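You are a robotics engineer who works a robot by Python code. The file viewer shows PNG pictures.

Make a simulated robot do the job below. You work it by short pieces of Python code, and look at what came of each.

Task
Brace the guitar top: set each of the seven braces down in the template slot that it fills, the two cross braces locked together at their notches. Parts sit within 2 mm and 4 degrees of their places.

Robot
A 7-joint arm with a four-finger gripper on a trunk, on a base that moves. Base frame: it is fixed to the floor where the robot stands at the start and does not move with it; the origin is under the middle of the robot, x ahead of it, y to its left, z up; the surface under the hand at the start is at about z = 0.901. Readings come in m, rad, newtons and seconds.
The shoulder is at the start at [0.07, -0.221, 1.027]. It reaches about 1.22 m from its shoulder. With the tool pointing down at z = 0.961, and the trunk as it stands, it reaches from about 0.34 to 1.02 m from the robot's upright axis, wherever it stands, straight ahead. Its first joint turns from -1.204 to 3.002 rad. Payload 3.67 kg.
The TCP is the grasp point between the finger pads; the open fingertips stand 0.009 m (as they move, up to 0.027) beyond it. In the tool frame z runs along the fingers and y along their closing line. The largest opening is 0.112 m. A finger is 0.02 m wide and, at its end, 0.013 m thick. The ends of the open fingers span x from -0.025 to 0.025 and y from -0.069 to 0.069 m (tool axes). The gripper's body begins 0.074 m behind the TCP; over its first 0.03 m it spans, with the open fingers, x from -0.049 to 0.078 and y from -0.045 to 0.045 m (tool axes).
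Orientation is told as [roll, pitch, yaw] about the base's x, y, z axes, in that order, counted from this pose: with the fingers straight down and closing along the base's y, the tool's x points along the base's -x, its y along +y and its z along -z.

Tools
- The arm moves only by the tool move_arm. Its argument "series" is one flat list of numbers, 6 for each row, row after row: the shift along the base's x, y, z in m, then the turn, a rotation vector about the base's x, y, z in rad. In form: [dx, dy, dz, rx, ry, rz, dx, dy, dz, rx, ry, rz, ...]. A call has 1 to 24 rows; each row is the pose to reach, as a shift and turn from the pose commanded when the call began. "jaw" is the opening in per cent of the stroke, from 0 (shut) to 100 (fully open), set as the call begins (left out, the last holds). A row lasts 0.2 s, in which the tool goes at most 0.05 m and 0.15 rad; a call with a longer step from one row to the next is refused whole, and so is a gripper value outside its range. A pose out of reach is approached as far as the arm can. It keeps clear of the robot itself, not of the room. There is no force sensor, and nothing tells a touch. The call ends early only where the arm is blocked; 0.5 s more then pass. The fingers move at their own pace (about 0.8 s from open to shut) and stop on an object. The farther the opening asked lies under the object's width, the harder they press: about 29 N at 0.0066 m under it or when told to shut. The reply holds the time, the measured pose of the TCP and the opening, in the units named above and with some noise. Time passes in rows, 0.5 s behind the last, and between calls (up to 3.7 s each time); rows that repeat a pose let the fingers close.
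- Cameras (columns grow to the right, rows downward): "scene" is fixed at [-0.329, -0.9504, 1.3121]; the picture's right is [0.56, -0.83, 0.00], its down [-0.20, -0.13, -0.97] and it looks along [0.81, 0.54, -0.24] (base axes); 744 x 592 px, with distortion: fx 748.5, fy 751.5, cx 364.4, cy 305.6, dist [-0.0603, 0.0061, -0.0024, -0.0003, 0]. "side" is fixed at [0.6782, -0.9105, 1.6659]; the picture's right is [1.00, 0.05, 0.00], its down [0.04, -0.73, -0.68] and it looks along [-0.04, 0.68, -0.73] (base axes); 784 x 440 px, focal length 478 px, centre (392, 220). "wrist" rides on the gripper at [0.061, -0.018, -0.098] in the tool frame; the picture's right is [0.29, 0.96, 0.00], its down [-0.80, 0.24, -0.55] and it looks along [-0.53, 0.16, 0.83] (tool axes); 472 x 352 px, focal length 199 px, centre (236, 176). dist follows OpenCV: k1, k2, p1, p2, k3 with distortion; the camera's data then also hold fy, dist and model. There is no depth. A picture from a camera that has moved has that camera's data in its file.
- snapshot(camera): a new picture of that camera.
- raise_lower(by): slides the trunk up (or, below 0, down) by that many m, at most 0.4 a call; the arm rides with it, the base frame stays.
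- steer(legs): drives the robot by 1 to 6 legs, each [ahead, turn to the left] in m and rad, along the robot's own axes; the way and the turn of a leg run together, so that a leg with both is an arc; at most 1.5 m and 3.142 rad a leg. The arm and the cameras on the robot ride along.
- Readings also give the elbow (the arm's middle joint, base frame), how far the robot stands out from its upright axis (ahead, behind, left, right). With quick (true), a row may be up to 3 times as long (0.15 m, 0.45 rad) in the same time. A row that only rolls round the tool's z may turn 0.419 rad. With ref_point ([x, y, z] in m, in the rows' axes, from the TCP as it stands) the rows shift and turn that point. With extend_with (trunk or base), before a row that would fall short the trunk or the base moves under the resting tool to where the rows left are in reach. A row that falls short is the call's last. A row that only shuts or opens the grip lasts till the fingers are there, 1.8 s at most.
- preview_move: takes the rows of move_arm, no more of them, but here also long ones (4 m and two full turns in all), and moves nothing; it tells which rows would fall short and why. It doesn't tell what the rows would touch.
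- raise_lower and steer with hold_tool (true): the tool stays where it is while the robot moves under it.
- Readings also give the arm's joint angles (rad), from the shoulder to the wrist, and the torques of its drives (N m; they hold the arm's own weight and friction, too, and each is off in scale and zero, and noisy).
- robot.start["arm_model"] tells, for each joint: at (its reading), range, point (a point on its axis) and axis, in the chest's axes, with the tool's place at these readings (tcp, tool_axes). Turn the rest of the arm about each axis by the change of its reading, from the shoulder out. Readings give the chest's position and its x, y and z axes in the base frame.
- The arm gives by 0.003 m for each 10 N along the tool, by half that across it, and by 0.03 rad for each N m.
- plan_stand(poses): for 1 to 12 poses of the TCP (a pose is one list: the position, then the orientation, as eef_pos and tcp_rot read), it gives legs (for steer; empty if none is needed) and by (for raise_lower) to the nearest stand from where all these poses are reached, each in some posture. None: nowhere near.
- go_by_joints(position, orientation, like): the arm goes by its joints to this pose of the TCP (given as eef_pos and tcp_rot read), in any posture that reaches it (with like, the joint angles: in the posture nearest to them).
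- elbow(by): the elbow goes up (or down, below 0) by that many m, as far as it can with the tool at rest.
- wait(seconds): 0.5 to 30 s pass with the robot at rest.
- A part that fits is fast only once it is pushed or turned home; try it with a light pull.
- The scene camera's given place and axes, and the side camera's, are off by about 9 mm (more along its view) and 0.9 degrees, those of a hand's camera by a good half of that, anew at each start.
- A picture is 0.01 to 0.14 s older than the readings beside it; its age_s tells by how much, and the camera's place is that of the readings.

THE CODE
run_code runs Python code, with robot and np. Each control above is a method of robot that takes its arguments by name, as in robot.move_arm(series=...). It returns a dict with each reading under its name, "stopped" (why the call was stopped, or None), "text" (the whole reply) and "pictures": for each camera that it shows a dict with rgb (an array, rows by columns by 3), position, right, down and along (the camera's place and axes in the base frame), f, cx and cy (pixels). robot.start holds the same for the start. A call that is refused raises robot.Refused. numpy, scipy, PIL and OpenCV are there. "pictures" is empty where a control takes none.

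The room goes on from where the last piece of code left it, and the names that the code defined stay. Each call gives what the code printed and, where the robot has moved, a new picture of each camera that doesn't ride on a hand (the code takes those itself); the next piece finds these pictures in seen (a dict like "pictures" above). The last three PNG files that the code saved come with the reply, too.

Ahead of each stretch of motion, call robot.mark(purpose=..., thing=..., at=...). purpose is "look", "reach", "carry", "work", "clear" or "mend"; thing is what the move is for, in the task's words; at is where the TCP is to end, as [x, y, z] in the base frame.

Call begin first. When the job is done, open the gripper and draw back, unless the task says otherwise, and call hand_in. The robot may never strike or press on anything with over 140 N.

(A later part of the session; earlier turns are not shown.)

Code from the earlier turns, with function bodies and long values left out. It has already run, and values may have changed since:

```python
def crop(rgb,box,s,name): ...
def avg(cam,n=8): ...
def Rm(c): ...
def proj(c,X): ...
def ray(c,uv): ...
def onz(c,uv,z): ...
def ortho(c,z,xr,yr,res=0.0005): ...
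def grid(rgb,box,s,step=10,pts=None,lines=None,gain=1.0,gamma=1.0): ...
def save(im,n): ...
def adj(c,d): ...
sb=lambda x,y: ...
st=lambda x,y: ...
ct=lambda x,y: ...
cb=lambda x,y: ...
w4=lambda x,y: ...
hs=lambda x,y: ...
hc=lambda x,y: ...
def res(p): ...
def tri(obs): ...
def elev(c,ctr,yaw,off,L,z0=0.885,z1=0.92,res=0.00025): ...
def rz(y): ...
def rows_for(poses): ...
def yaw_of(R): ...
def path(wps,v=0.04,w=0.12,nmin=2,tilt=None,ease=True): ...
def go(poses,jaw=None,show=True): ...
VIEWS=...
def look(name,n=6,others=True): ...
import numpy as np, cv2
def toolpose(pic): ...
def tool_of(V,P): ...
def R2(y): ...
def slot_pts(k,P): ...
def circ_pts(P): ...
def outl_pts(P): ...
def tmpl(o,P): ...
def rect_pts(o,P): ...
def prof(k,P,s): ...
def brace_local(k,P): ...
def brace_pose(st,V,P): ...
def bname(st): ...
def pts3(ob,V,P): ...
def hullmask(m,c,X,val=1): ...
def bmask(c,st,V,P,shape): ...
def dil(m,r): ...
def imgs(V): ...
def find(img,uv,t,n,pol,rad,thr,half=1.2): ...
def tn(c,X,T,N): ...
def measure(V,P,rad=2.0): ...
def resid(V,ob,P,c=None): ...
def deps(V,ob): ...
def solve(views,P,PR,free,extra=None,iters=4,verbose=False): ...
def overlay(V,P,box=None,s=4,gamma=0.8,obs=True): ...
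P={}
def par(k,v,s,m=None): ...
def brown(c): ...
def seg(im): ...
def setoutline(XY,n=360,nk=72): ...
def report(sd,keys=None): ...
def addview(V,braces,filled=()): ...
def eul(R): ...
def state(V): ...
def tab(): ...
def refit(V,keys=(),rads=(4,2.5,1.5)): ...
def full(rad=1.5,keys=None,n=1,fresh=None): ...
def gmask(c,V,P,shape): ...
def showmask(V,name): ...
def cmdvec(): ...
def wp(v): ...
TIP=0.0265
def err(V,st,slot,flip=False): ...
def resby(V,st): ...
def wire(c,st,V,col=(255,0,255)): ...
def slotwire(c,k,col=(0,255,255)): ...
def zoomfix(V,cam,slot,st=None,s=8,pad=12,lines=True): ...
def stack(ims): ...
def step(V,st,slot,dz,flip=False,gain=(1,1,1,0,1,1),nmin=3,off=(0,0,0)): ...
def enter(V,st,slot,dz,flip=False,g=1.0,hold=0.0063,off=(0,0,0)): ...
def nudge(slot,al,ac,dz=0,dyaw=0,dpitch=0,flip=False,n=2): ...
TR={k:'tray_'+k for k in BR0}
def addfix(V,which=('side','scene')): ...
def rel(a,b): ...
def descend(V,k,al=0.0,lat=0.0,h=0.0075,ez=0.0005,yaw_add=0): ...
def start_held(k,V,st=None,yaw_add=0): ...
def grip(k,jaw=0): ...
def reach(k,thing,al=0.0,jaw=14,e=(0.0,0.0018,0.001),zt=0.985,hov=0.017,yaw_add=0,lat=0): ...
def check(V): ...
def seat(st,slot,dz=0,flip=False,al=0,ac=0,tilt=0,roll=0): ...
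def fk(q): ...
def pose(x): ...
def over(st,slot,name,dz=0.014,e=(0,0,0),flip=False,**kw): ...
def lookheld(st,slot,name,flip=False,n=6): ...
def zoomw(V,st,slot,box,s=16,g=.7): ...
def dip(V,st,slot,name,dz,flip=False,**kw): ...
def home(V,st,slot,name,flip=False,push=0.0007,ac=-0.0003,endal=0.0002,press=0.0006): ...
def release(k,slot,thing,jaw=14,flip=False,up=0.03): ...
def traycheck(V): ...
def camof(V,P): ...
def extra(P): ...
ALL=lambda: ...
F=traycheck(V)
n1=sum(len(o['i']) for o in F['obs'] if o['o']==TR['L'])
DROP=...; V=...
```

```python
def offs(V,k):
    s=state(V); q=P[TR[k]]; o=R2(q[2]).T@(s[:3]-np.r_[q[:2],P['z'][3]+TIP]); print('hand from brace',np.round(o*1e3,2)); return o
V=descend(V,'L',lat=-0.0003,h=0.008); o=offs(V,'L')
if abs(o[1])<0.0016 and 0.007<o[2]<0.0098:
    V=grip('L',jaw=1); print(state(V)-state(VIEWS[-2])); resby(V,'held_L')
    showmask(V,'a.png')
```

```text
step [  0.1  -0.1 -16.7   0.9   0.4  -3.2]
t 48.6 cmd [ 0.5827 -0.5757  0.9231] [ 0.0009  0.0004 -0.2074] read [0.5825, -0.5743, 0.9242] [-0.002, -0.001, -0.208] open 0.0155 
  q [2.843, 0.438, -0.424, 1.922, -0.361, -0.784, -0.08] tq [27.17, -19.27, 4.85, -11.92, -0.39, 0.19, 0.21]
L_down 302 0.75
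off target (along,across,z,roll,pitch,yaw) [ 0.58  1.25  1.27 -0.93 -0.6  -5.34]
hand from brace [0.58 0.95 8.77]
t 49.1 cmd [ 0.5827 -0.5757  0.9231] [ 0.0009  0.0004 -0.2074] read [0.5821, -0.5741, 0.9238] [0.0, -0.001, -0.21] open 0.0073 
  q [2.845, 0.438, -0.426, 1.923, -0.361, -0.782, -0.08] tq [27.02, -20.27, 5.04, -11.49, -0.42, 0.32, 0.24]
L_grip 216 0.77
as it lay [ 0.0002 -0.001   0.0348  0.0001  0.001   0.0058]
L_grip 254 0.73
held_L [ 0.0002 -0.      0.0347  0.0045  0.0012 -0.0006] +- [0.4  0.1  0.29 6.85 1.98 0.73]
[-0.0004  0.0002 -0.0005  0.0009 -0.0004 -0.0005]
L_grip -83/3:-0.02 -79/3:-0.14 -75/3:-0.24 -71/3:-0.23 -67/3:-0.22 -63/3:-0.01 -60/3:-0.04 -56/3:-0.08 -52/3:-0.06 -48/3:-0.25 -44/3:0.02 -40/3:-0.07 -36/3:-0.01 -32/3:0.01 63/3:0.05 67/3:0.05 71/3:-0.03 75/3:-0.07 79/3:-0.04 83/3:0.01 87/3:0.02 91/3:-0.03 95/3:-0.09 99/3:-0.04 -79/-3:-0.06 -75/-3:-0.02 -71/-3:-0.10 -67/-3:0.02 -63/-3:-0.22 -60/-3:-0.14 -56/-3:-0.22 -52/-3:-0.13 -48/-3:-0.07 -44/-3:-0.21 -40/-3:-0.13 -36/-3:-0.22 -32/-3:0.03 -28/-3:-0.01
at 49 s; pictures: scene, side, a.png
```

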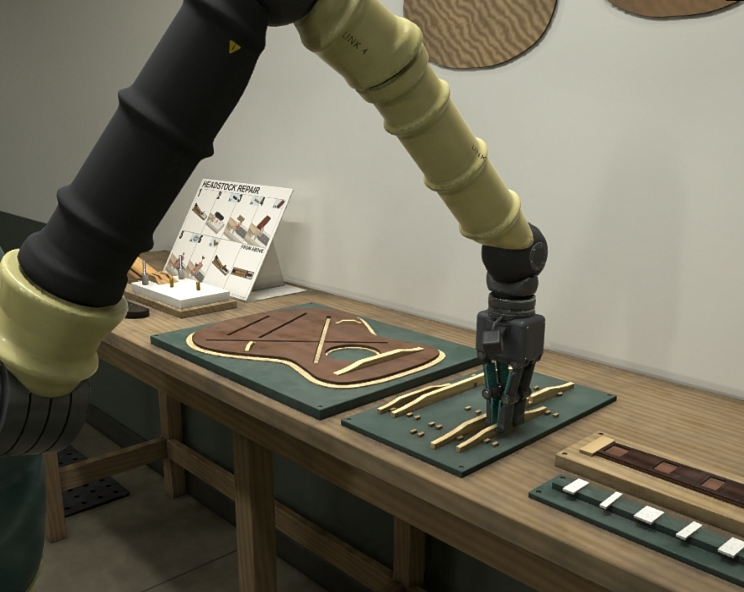

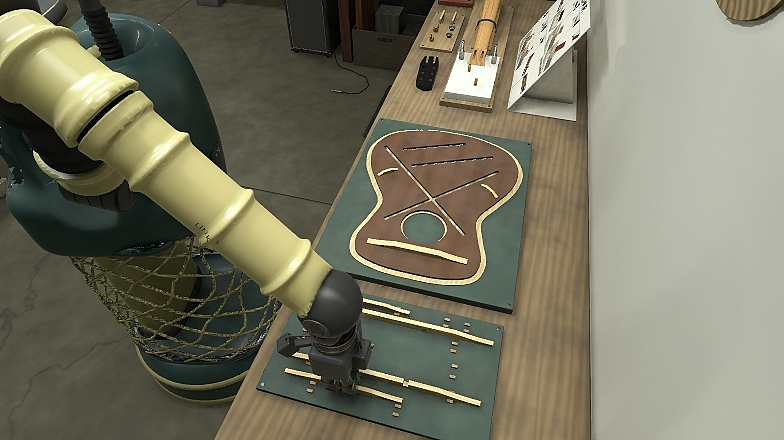

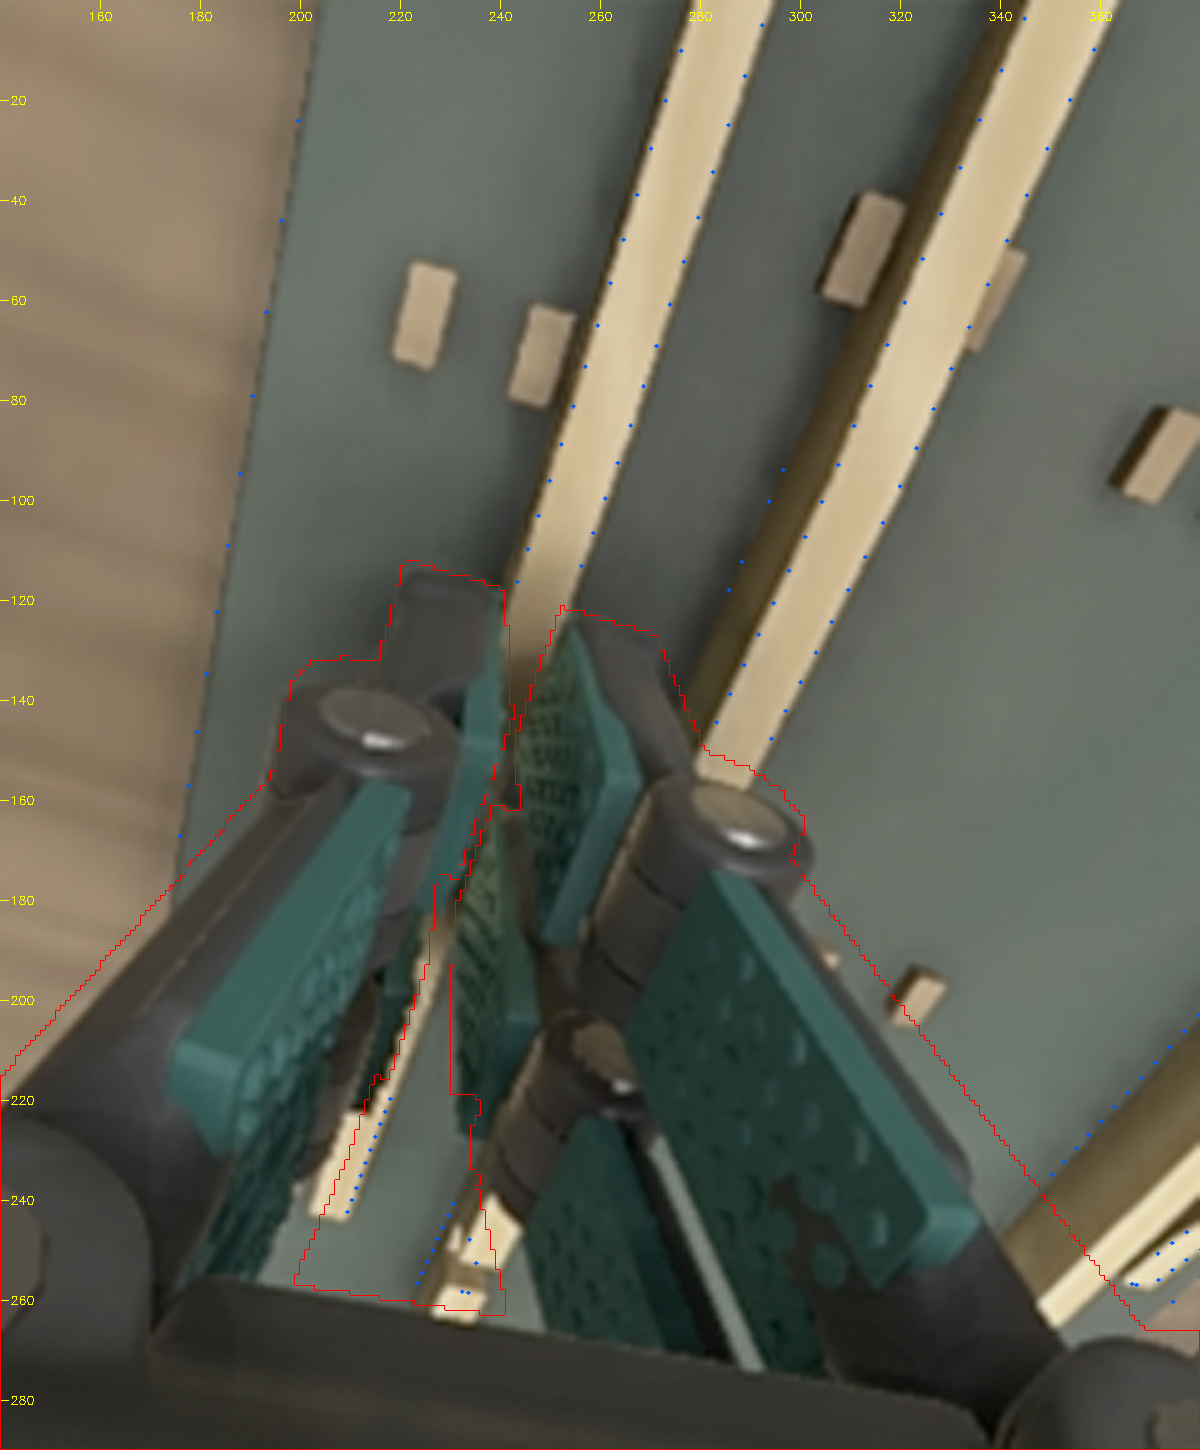

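```python
def gmask(c,V,P,shape):
    m=np.zeros(shape,np.uint8)
    if V['cam']=='wrist':
        cv2.fillPoly(m,[np.array([[0,325],[60,265],[85,233],[120,220],[160,230],[170,262],[180,254],[330,277],[345,266],[385,266],[425,295],[472,350],[472,352],[0,352]],np.int32)],1)
    p,R=V['tool'] if 'tool' in V else tool_of(V,P); g=V['open']/2
    zt=0.026-0.017*max(0,(g-0.011)/0.045)**2
    for sg in(-1,1):
        for x0,x1 in((-.0245,-.0055),(.0055,.0245)):
            hullmask(m,c,np.array([[x,sg*y,z] for x in(x0,x1) for y in(g+.0003,g+.013) for z in(zt,zt-.039)])@R.T+p)
            hullmask(m,c,np.array([[x,sg*(g+.0135+.0078*np.cos(a)),zt-.045+.0078*np.sin(a)] for x in(x0-.001,x1+.001) for a in np.arange(0,6.28,.5)])@R.T+p)
            hullmask(m,c,np.array([[x,sg*y,z] for x in(x0,x1) for y,z in((g+.007,zt-.052),(g+.018,zt-.05),(.018,-.066),(.031,-.072))])@R.T+p)
    if V['cam']!='wrist':
        hullmask(m,c,np.array([[x,y,z] for x in(-.06,.10) for y in(-.05,.05) for z in(-.07,-.28)])@R.T+p)
        if 'mask' in V: m|=V['mask']
    return m
sd=refit(V,['held_L'],rads=(1.5,)); report(sd,['held_L'])
def carry(st,slot,name,thing,dz=0.013,e=(0,0,0),flip=False,zt=0.995,turn=None,**kw):
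    robot.mark(purpose='carry',thing=thing,at=[float(x) for x in seat(st,slot,0,flip)[:3]])
    T=seat(st,slot,dz,flip,**kw); T[:3]-=e; c0=cmdvec(); T[5]=c0[5]+(T[5]-c0[5]+np.pi)%(2*np.pi)-np.pi
    a=c0.copy(); a[2]+=0.03; a[:2]+=(T[:2]-c0[:2])*0.003
    b=(c0+T)/2; b[2]=zt
    c_=c0+(T-c0)*0.985; c_[2]=T[2]+0.022; s=T.copy(); s[2]+=0.007
    ps=path([wp(a),wp(b),wp(c_),wp(s)],v=0.04,w=0.11)+[pose(T+[0,0,h,0,0,0]) for h in(0.0035,0)]
    print(len(ps),'rows;',robot.preview_move(series=rows_for(ps[:24]))['text'])
    go(ps); return lookheld(st,slot,name,flip)
V=carry('held_L','L','L_over','longer tone bar',e=(-.0008,-.002,.001),al=-.0012,tilt=0.013)
DROP+=['L_grip']
sd=full(fresh=VIEWS[-2:],rad=2); sd=full(fresh=VIEWS[-1:]); report(sd,['slot_L','slot_M','held_L']); err(V,'held_L','L'); resby(V,'held_L')
save(overlay(V,P),'a.png')
save(stack([zoomfix(V,'side','L','held_L',14),zoomfix(V,'scene','L','held_L',14)]),'b.png')
```

```text
L_grip 256 0.74
held_L [ 0.0004  0.      0.0348  0.0046  0.0019 -0.0003] +- [0.33 0.1  0.24 6.86 1.85 0.7 ]
21 rows; every row is in reach
t 53.9 cmd [0.7878 0.0024 0.948 ] [0.     0.0111 0.2069] read [0.7873, 0.0031, 0.9457] [-0.001, 0.005, 0.207] open 0.0073 
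  q [2.505, -0.14, 0.293, 1.548, -0.08, -0.955, 0.157] tq [41.51, 11.4, 1.67, -14.17, -0.39, 0.3, 0.17]
L_over 318 0.59
 along -0.86 | across near 1.26 mid 1.06 far 0.85 | above floor near 12.10 mid 10.91 far 9.73
 state-cmd [-0.7 -0.8 -1.1 -2.2 -1.4 -2. ]
[('start', 1278, 0.59), ('W_way', 1132, 0.69), ('W_hov', 533, 0.49), ('W_down', 458, 0.51), ('W_over', 614, 0.64), ('W_off', 739, 0.53), ('s2_hov', 593, 0.45), ('s2_down', 518, 0.65), ('s2_way', 431, 0.62), ('s2_over', 319, 0.55), ('s2_off', 389, 0.51), ('s1_hov', 451, 0.54), ('s1_down', 408, 0.56), ('s1_way', 571, 0.7), ('s1_over', 354, 0.7), ('s1_off', 404, 0.64), ('L_hov', 359, 0.66), ('L_down', 302, 0.7), ('L_over', 323, 0.48), ('side0', 1419, 0.18), ('scene0', 1494, 0.31), ('side_s2_hov', 679, 0.2), ('scene_s2_hov', 1272, 0.3)]
[('start', 1278, 0.59), ('W_way', 1132, 0.69), ('W_hov', 533, 0.49), ('W_down', 458, 0.51), ('W_over', 614, 0.65), ('W_off', 739, 0.53), ('s2_hov', 593, 0.46), ('s2_down', 518, 0.65), ('s2_way', 431, 0.61), ('s2_over', 319, 0.55), ('s2_off', 389, 0.52), ('s1_hov', 451, 0.55), ('s1_down', 408, 0.57), ('s1_way', 571, 0.7), ('s1_over', 354, 0.7), ('s1_off', 404, 0.64), ('L_hov', 359, 0.65), ('L_down', 302, 0.71), ('L_over', 332, 0.49), ('side0', 1419, 0.18), ('scene0', 1494, 0.3), ('side_s2_hov', 679, 0.19), ('scene_s2_hov', 1272, 0.3)]
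slot_L [0.7873 0.0004 0.2067 0.2055 0.0078] +- [0.33 0.29 1.37 0.37 0.05]
slot_M [0.7438 0.0562 0.1933 0.162  0.0079] +- [1.04 0.37 1.97 0.35 0.06]
held_L [ 0.0004 -0.      0.0349  0.0034  0.0016 -0.0001] +- [0.34 0.19 0.26 6.82 1.87 1.13]
 along -0.92 | across near 1.14 mid 1.00 far 0.85 | above floor near 11.80 mid 10.70 far 9.60
L_over -83/3:-0.08 -79/3:0.00 -75/3:-0.12 -71/3:-0.14 -67/3:-0.08 -63/3:0.09 -60/3:-0.08 -56/3:0.01 -52/3:-0.05 -48/3:-0.04 -44/3:0.04 -40/3:-0.11 -36/3:0.13 -32/3:0.02 63/3:0.11 67/3:0.11 71/3:0.02 75/3:-0.12 79/3:-0.01 83/3:-0.07 87/3:-0.21 91/3:0.03 95/3:0.01 99/3:-0.08 -79/-3:-0.07 -75/-3:0.01 -71/-3:0.05 -67/-3:-0.00 -63/-3:-0.19 -60/-3:-0.16 -56/-3:-0.08 -52/-3:0.09 -48/-3:-0.02 -44/-3:-0.05 -40/-3:-0.10 -36/-3:-0.02 -32/-3:0.06 -28/-3:-0.16 102/-1:0.05 102/1:0.14
at 54 s; pictures: scene, side, a.png, b.png
```

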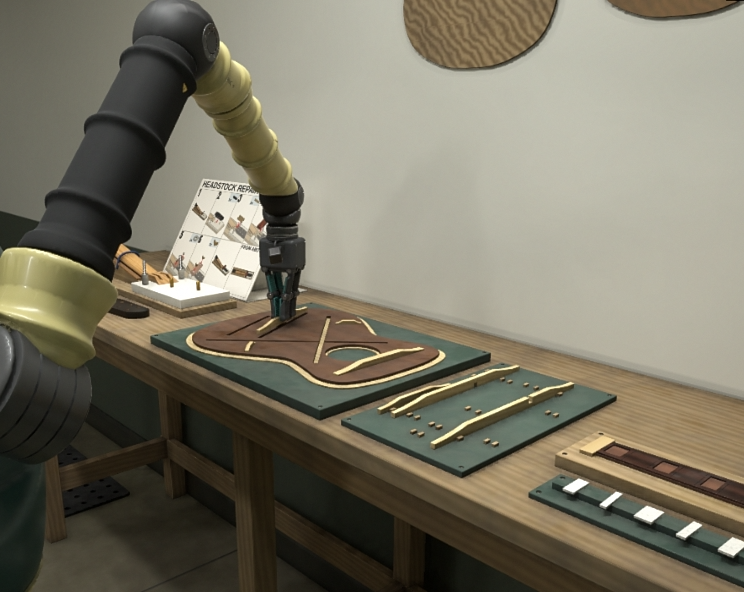

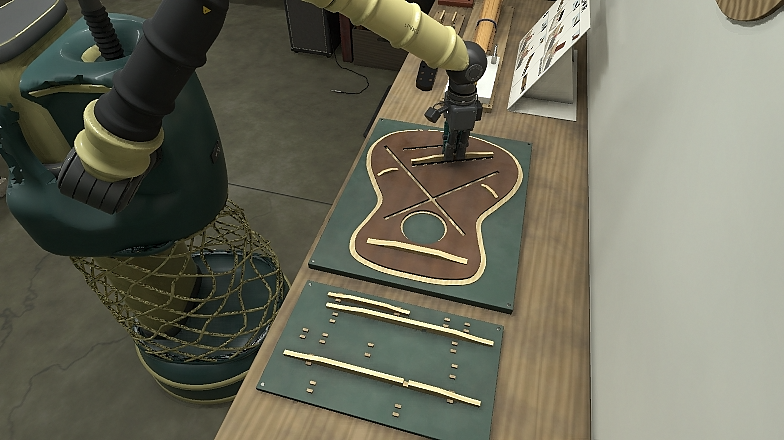

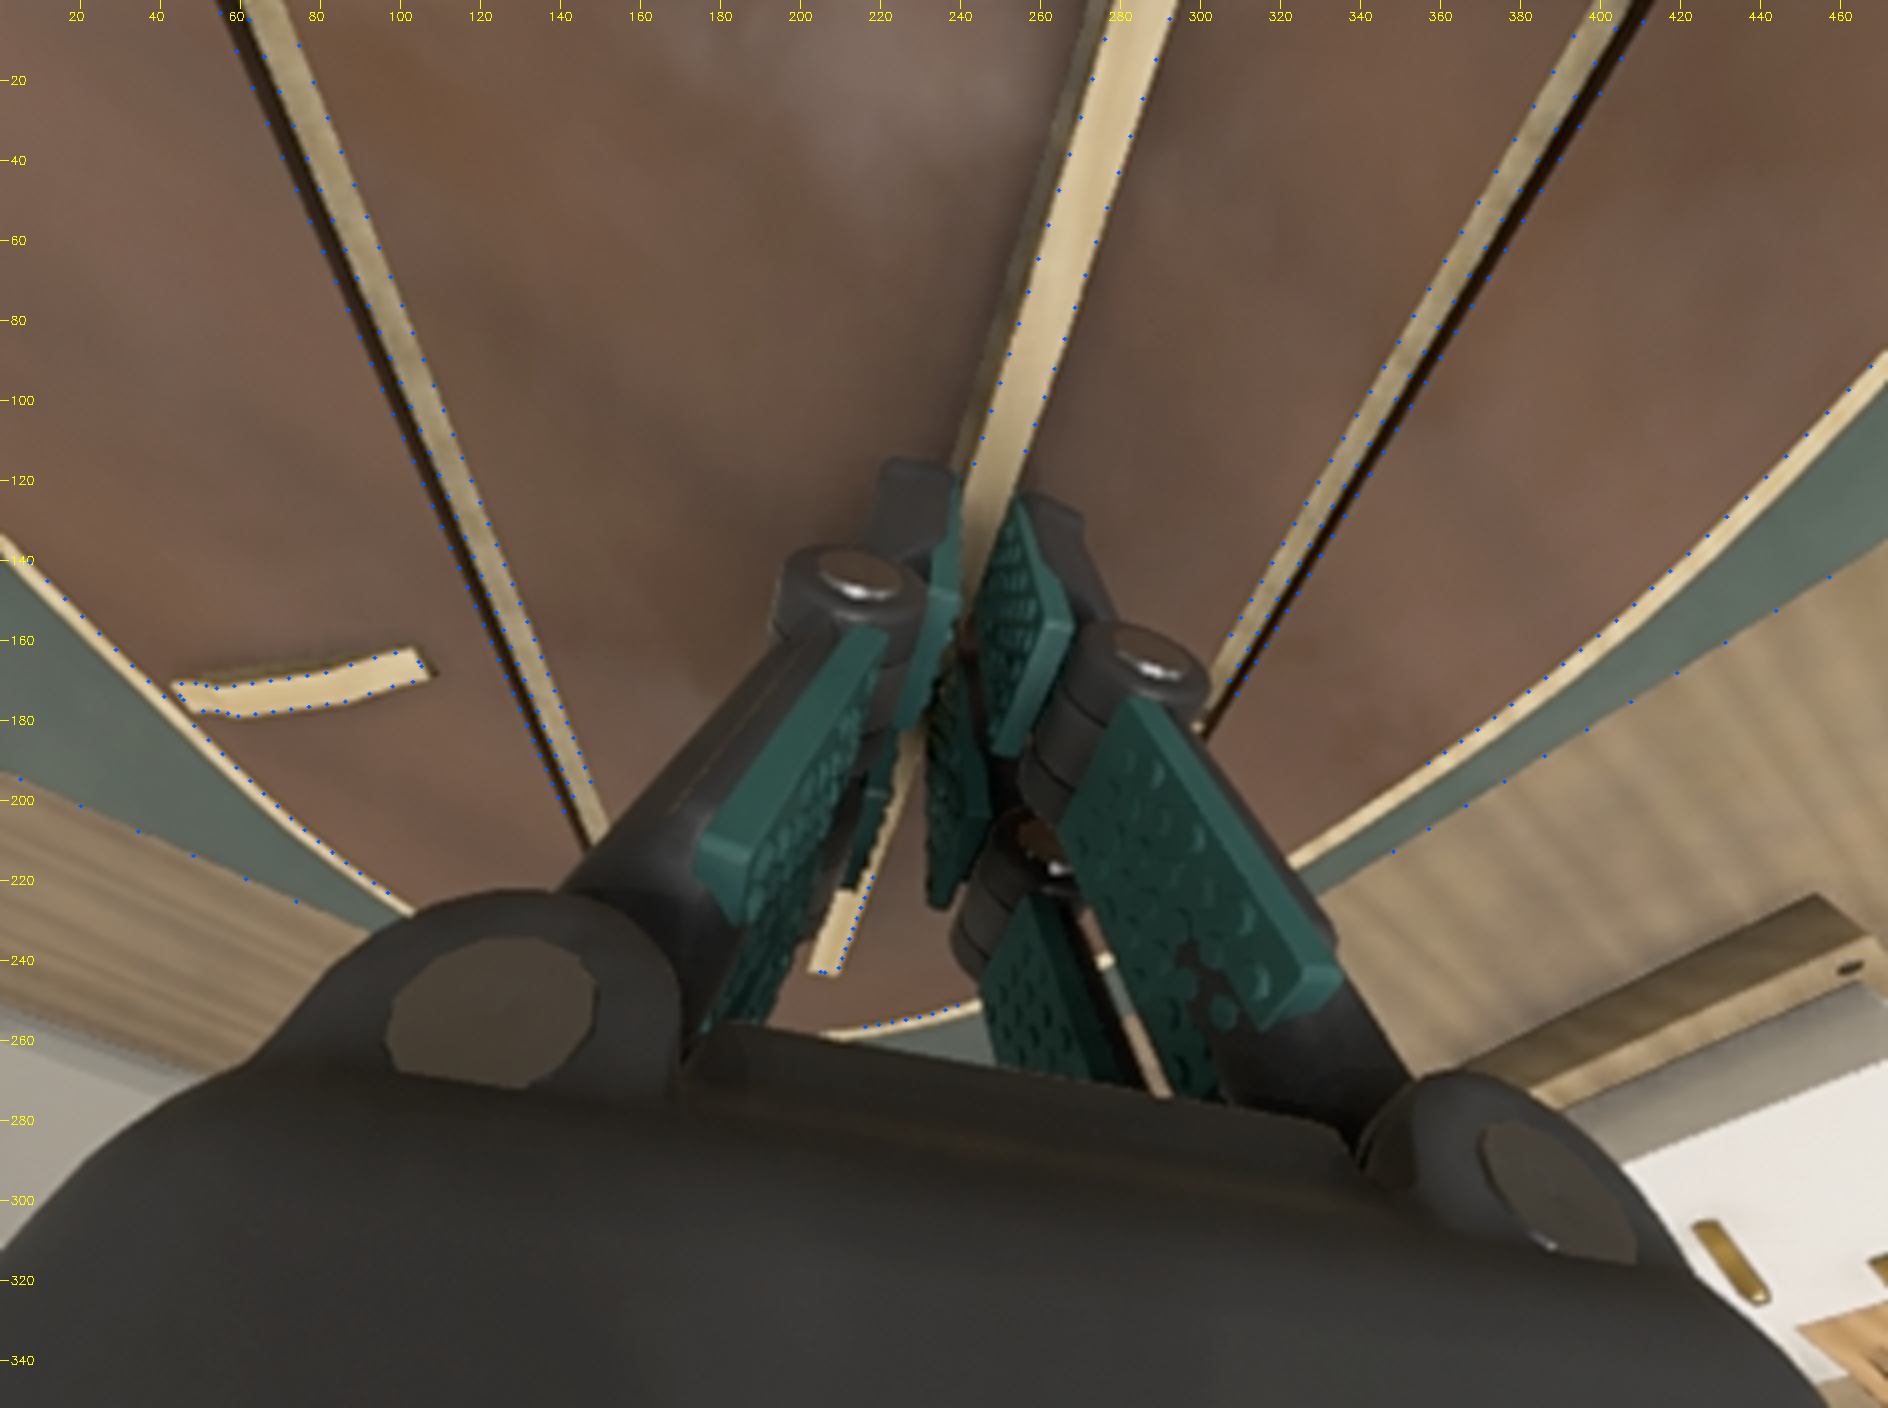

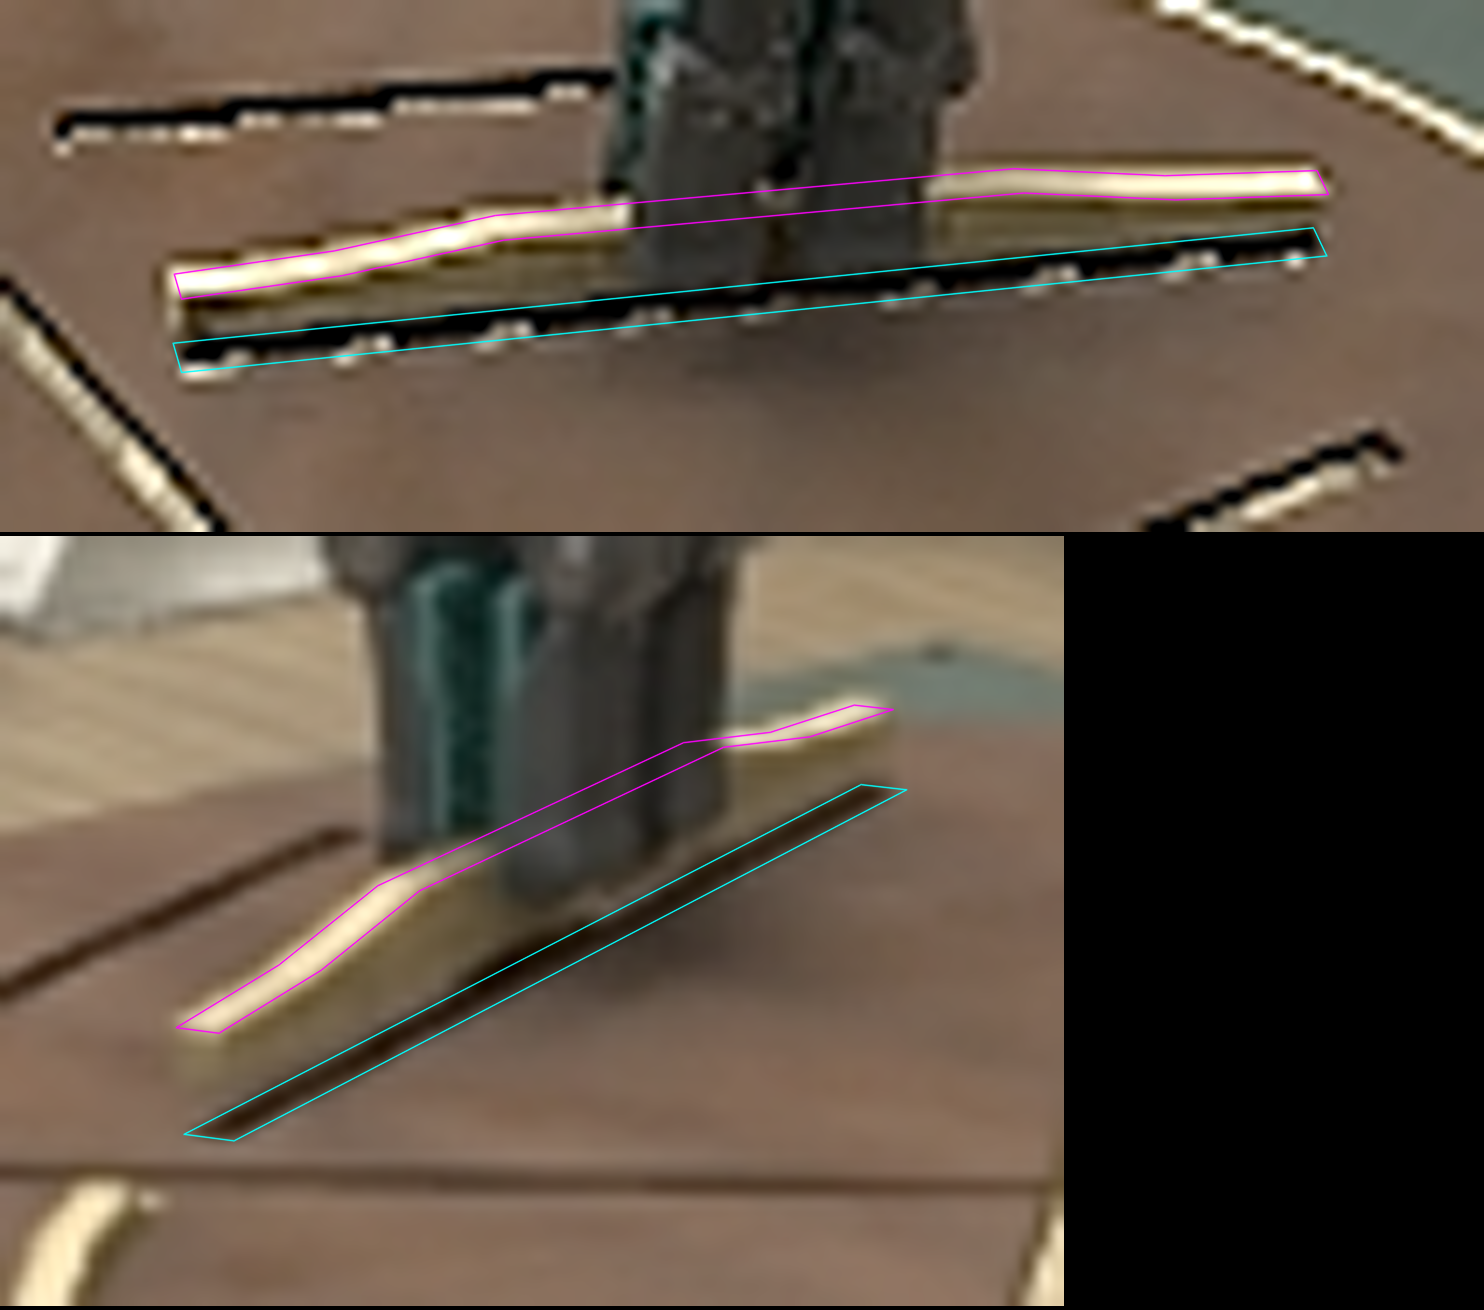

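```python
V=dip(V,'held_L','L','L_dip',0.004,al=-.0012,ac=-.0001,tilt=0.014)
```

```text
step [ 0.07 -1.16 -6.7   0.    3.24  1.45]
t 55.2 cmd [0.7878 0.0013 0.9413] [0.     0.0143 0.2083] read [0.7879, 0.003, 0.9422] [-0.004, 0.015, 0.205] open 0.0073 
  q [2.498, -0.141, 0.29, 1.546, -0.082, -0.958, 0.157] tq [41.43, 11.39, 1.08, -14.31, -0.44, 0.25, 0.23]
L_dip 325 0.47
 along -1.30 | across near -0.05 mid -0.20 far -0.36 | above floor near 7.89 mid 5.95 far 4.00
 state-cmd [-0.8 -0.9  0.8 -5.   3.  -3. ]
at 55 s; pictures: scene, side
```

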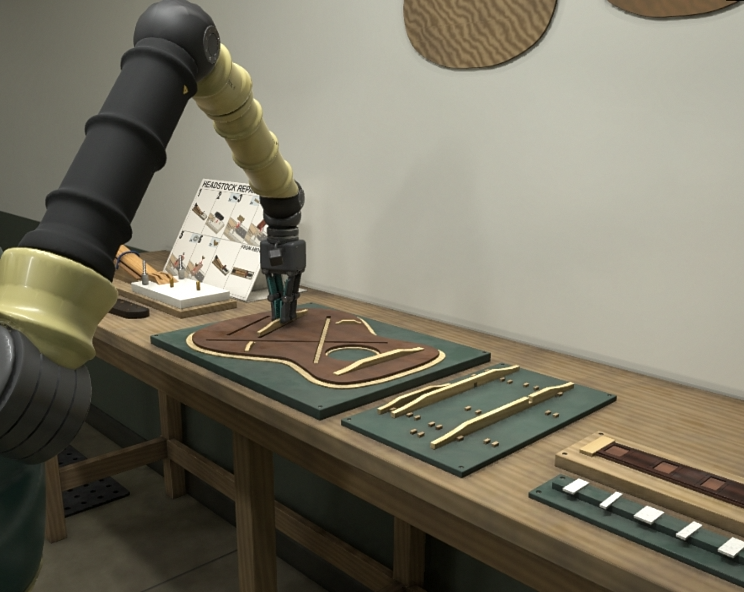

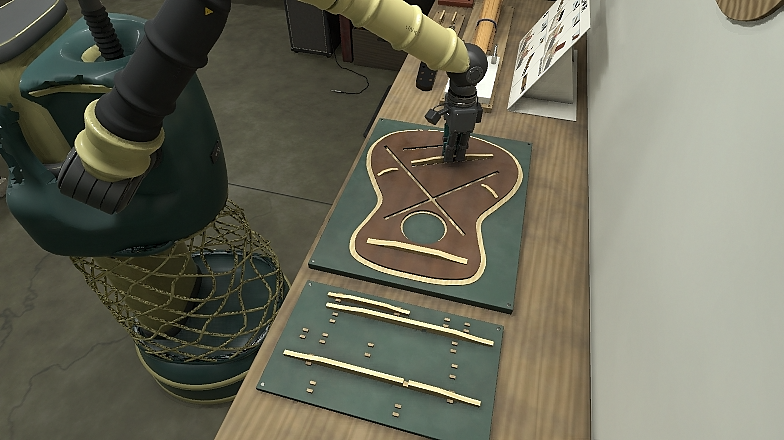

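```python
def home(V,st,slot,name,flip=False,push=0.0007,ac=0.0,endal=0.0002,press=0.0009):
    s0=state(V); c0=cmdvec(); p,R=brace_pose(st,V,P); z0=p[2]-P['z'][1]
    L=P['sh_'+bname(st)][0]; tl=-(R@[1,0,0])[2]; rows=[]; sl=P['slot_'+slot]; al0=(R2(sl[2]-(np.pi if flip else 0)).T@(p-np.r_[sl[:2],0]))[0]
    z1=min(z0,max(0.0028+tl*L/2,0.0058-tl*L/2))
    for dz,al,t in((z1,(al0+push)/2,tl),(z1,push,tl),(z1-0.0008,push,tl*0.5),(0.002,push*.7,0),(0.0004,endal,0),(-press,endal,0)):
        e=seat(st,slot,dz,flip,al=al,ac=ac,tilt=t)-s0; e[5]=(e[5]+np.pi)%(2*np.pi)-np.pi; e[3]=0; rows.append(pose(c0+e))
    go(rows); return lookheld(st,slot,name,flip)
V=home(V,'held_L','L','L_seat',press=0.0012); resby(V,'held_L')
save(stack([zoomfix(V,'side','L','held_L',14,lines=False),zoomfix(V,'scene','L','held_L',14,lines=False)]),'b.png')
```

```text
t 56.5 cmd [0.7887 0.0015 0.9341] [ 0.     -0.0047  0.2098] read [0.7881, 0.0028, 0.9358] [0.002, -0.003, 0.206] open 0.0073 
  q [2.496, -0.14, 0.29, 1.559, -0.082, -0.925, 0.157] tq [40.63, 9.76, 3.01, -13.27, 0.09, 0.3, 0.32]
L_seat 317 0.44
 along 0.26 | across near 0.45 mid 0.40 far 0.35 | above floor near 0.86 mid 0.83 far 0.80
 state-cmd [-0.9 -0.5  2.8  0.4  3.4 -3.5]
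L_seat -83/3:0.04 -79/3:0.07 -75/3:-0.02 -71/3:-0.08 -67/3:-0.02 -63/3:0.13 -60/3:0.06 -56/3:0.08 -52/3:-0.07 -48/3:-0.02 -44/3:0.10 -40/3:-0.08 -36/3:0.12 -32/3:0.02 63/3:0.09 67/3:0.08 71/3:-0.02 75/3:-0.13 79/3:-0.02 83/3:-0.08 87/3:-0.21 91/3:0.03 95/3:0.02 99/3:-0.07 -79/-3:-0.23 -75/-3:-0.03 -71/-3:-0.10 -67/-3:-0.16 -63/-3:-0.25 -60/-3:-0.20 -56/-3:-0.19 -52/-3:-0.03 -48/-3:-0.23 -44/-3:-0.16 -40/-3:-0.23 -36/-3:-0.14 -32/-3:-0.05 -28/-3:-0.12 102/-1:0.05 102/1:0.13
at 57 s; pictures: scene, side, b.png
```

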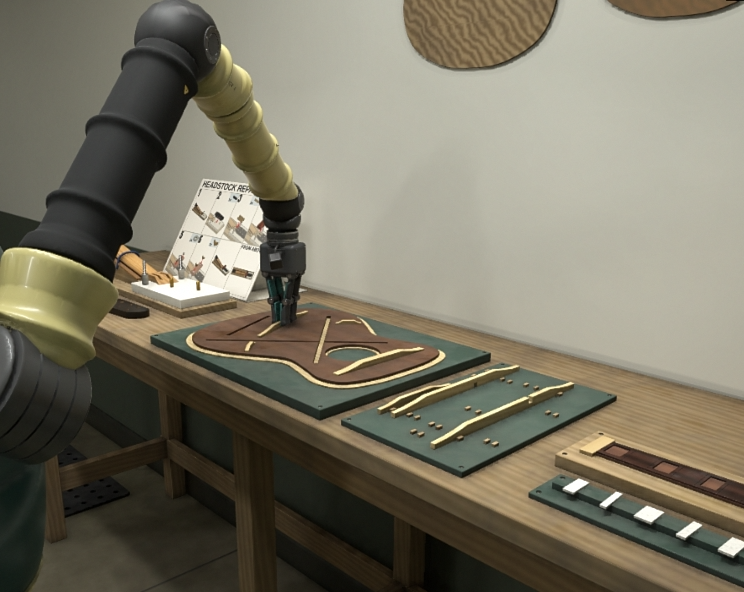

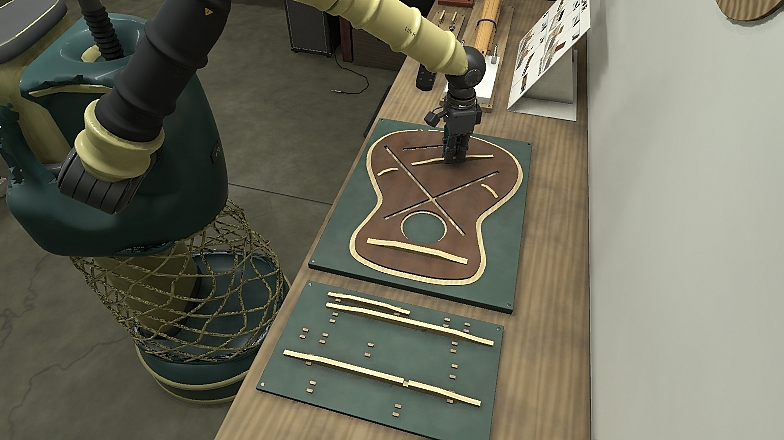

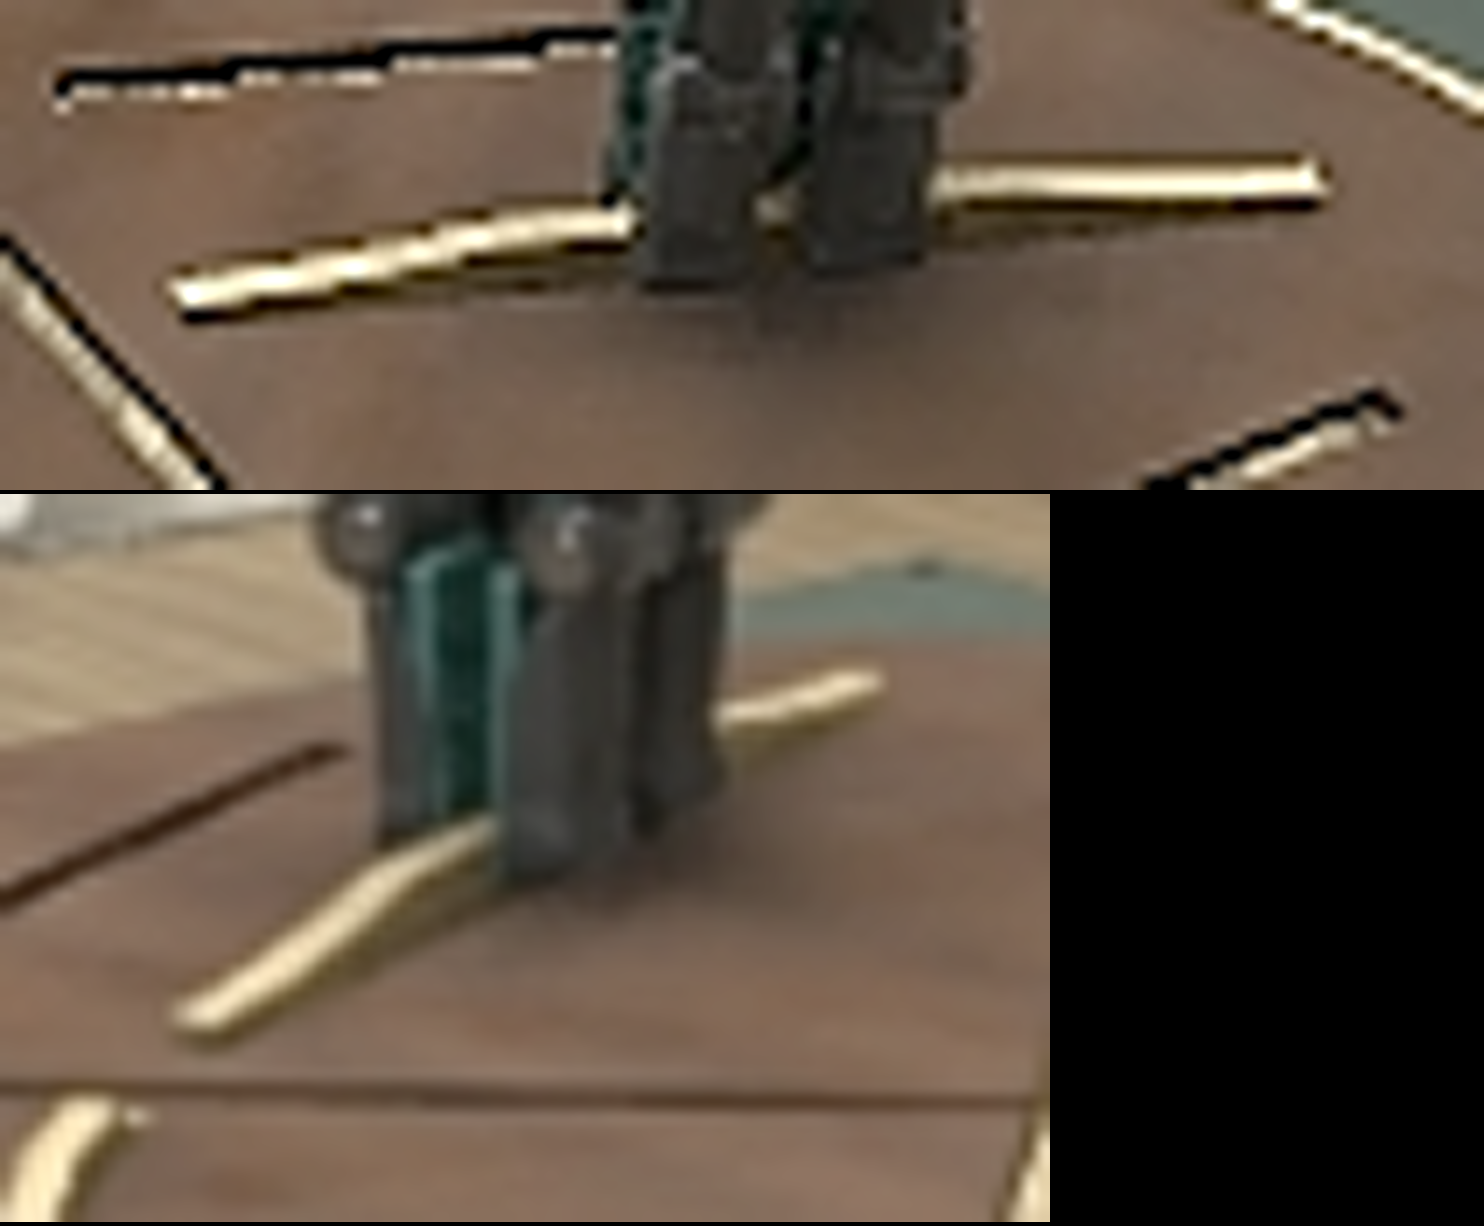

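```python
r=nudge('L',0,-0.7,-1.0)
V=lookheld('held_L','L','L_seat2')
```

```text
t 57.2 cmd [0.7888 0.0008 0.9331] [ 0.     -0.0047  0.2098] read [0.7885, 0.0035, 0.9339] [0.002, -0.003, 0.206] open 0.0073 
  q [2.494, -0.14, 0.29, 1.56, -0.082, -0.923, 0.157] tq [40.2, 9.55, 3.21, -12.84, 0.15, -0.09, 0.23]
L_seat2 310 0.49
 along 0.27 | across near 0.45 mid 0.38 far 0.31 | above floor near -0.94 mid -1.00 far -1.06
 state-cmd [-1.   0.2  2.   0.1  3.6 -3.7]
at 57 s; pictures: scene, side
```

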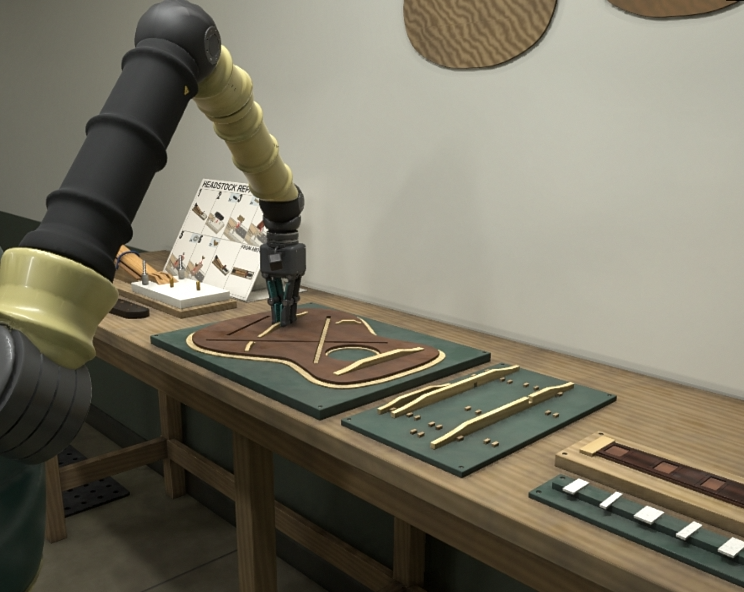

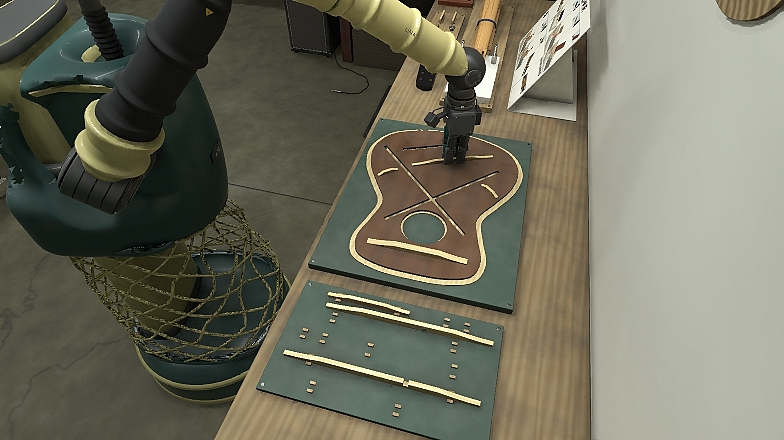

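```python
a_,b_=P['slot_XA'],P['slot_XB']; u=lambda y:np.array([np.cos(y),np.sin(y)])
print('crossing along XA, XB',np.linalg.solve(np.c_[u(a_[2]),-u(b_[2])],b_[:2]-a_[:2]),'notch A',P['notchA'],np.degrees(b_[2]-a_[2]))
V=release('L','L','longer tone bar')
save(overlay(V,P),'a.png')
F=traycheck(V)
n1=sum(len(o['i']) for o in F['obs'] if o['o']==TR['A'])
if n1>140:
    V=reach('A','cross brace with the upper notch',e=(0.0005,.002,.0005),hov=0.019)
    DROP+=['L_dip','L_seat','L_seat2']
    sd=full(fresh=VIEWS[-2:]); report(sd,['z','tray_A','sh_A','set_L','notchA'])
    save(overlay(V,P),'b.png')
```

```text
crossing along XA, XB [ 0.0472 -0.0324] notch A [0.047  0.0092] 89.98732231303921
t 59.1 cmd [0.7888 0.0008 0.9631] [ 0.     -0.0047  0.2098] read [0.7899, 0.0022, 0.965] [0.002, -0.003, 0.206] open 0.0155 
  q [2.524, -0.133, 0.295, 1.541, -0.079, -0.97, 0.154] tq [40.71, 10.81, 1.59, -14.23, -0.4, 0.21, 0.26]
L_off 377 0.94
L_off 380 0.62
 along -0.70 | across near 0.25 mid 0.29 far 0.33 | above floor near 0.08 mid -0.14 far -0.36
{'tray_M': 113, 'tray_B_2': 222, 'tray_A': 170, 'set_W': 110, 'set_s2': 4, 'set_s1': 22, 'set_L': 4}
t 63.0 cmd [ 0.6412 -0.5576  0.9422] [ 0.      0.     -0.2195] read [0.6428, -0.5564, 0.9405] [0.004, 0.001, -0.216] open 0.0155 
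  q [2.765, 0.414, -0.342, 1.808, -0.305, -0.853, -0.059] tq [31.34, -18.33, 4.71, -12.72, -0.44, 0.28, 0.23]
A_hov 342 0.53
state-cmd [ 0.0012  0.0021 -0.0005  0.0036  0.0032  0.0025]
{'tray_M': 51, 'tray_B_2': 77, 'tray_A': 83, 'set_W': 29, 'set_s2': 0, 'set_s1': 0, 'set_L': 0}
[('start', 1278, 0.6), ('W_way', 1132, 0.68), ('W_hov', 533, 0.48), ('W_down', 458, 0.52), ('W_over', 614, 0.64), ('W_off', 739, 0.53), ('s2_hov', 593, 0.46), ('s2_down', 518, 0.65), ('s2_way', 431, 0.61), ('s2_over', 319, 0.56), ('s2_off', 389, 0.52), ('s1_hov', 451, 0.54), ('s1_down', 408, 0.56), ('s1_way', 571, 0.7), ('s1_over', 354, 0.7), ('s1_off', 404, 0.64), ('L_hov', 359, 0.66), ('L_down', 302, 0.7), ('L_over', 332, 0.5), ('L_off', 381, 0.6), ('A_hov', 342, 0.52), ('side0', 1419, 0.18), ('scene0', 1494, 0.31), ('side_s2_hov', 679, 0.19), ('scene_s2_hov', 1272, 0.3)]
z [0.9066 0.9013 0.8976 0.8897] +- [0.33 0.33 0.33 0.33]
tray_A [ 0.6417 -0.5557 -0.2195] +- [0.35 0.27 0.74]
sh_A [0.3429 0.0077 0.0172 0.0085 0.0695] +- [0.37 0.03 0.08 0.1  0.49]
set_L [ 0.7866  0.0006  0.207  -0.0001 -0.0006  0.0021] +- [1.21 0.46 1.59 0.97 8.13 8.43]
notchA [0.0471 0.0092] +- [0.23 0.14]
at 63 s; pictures: scene, side, a.png, b.png
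```

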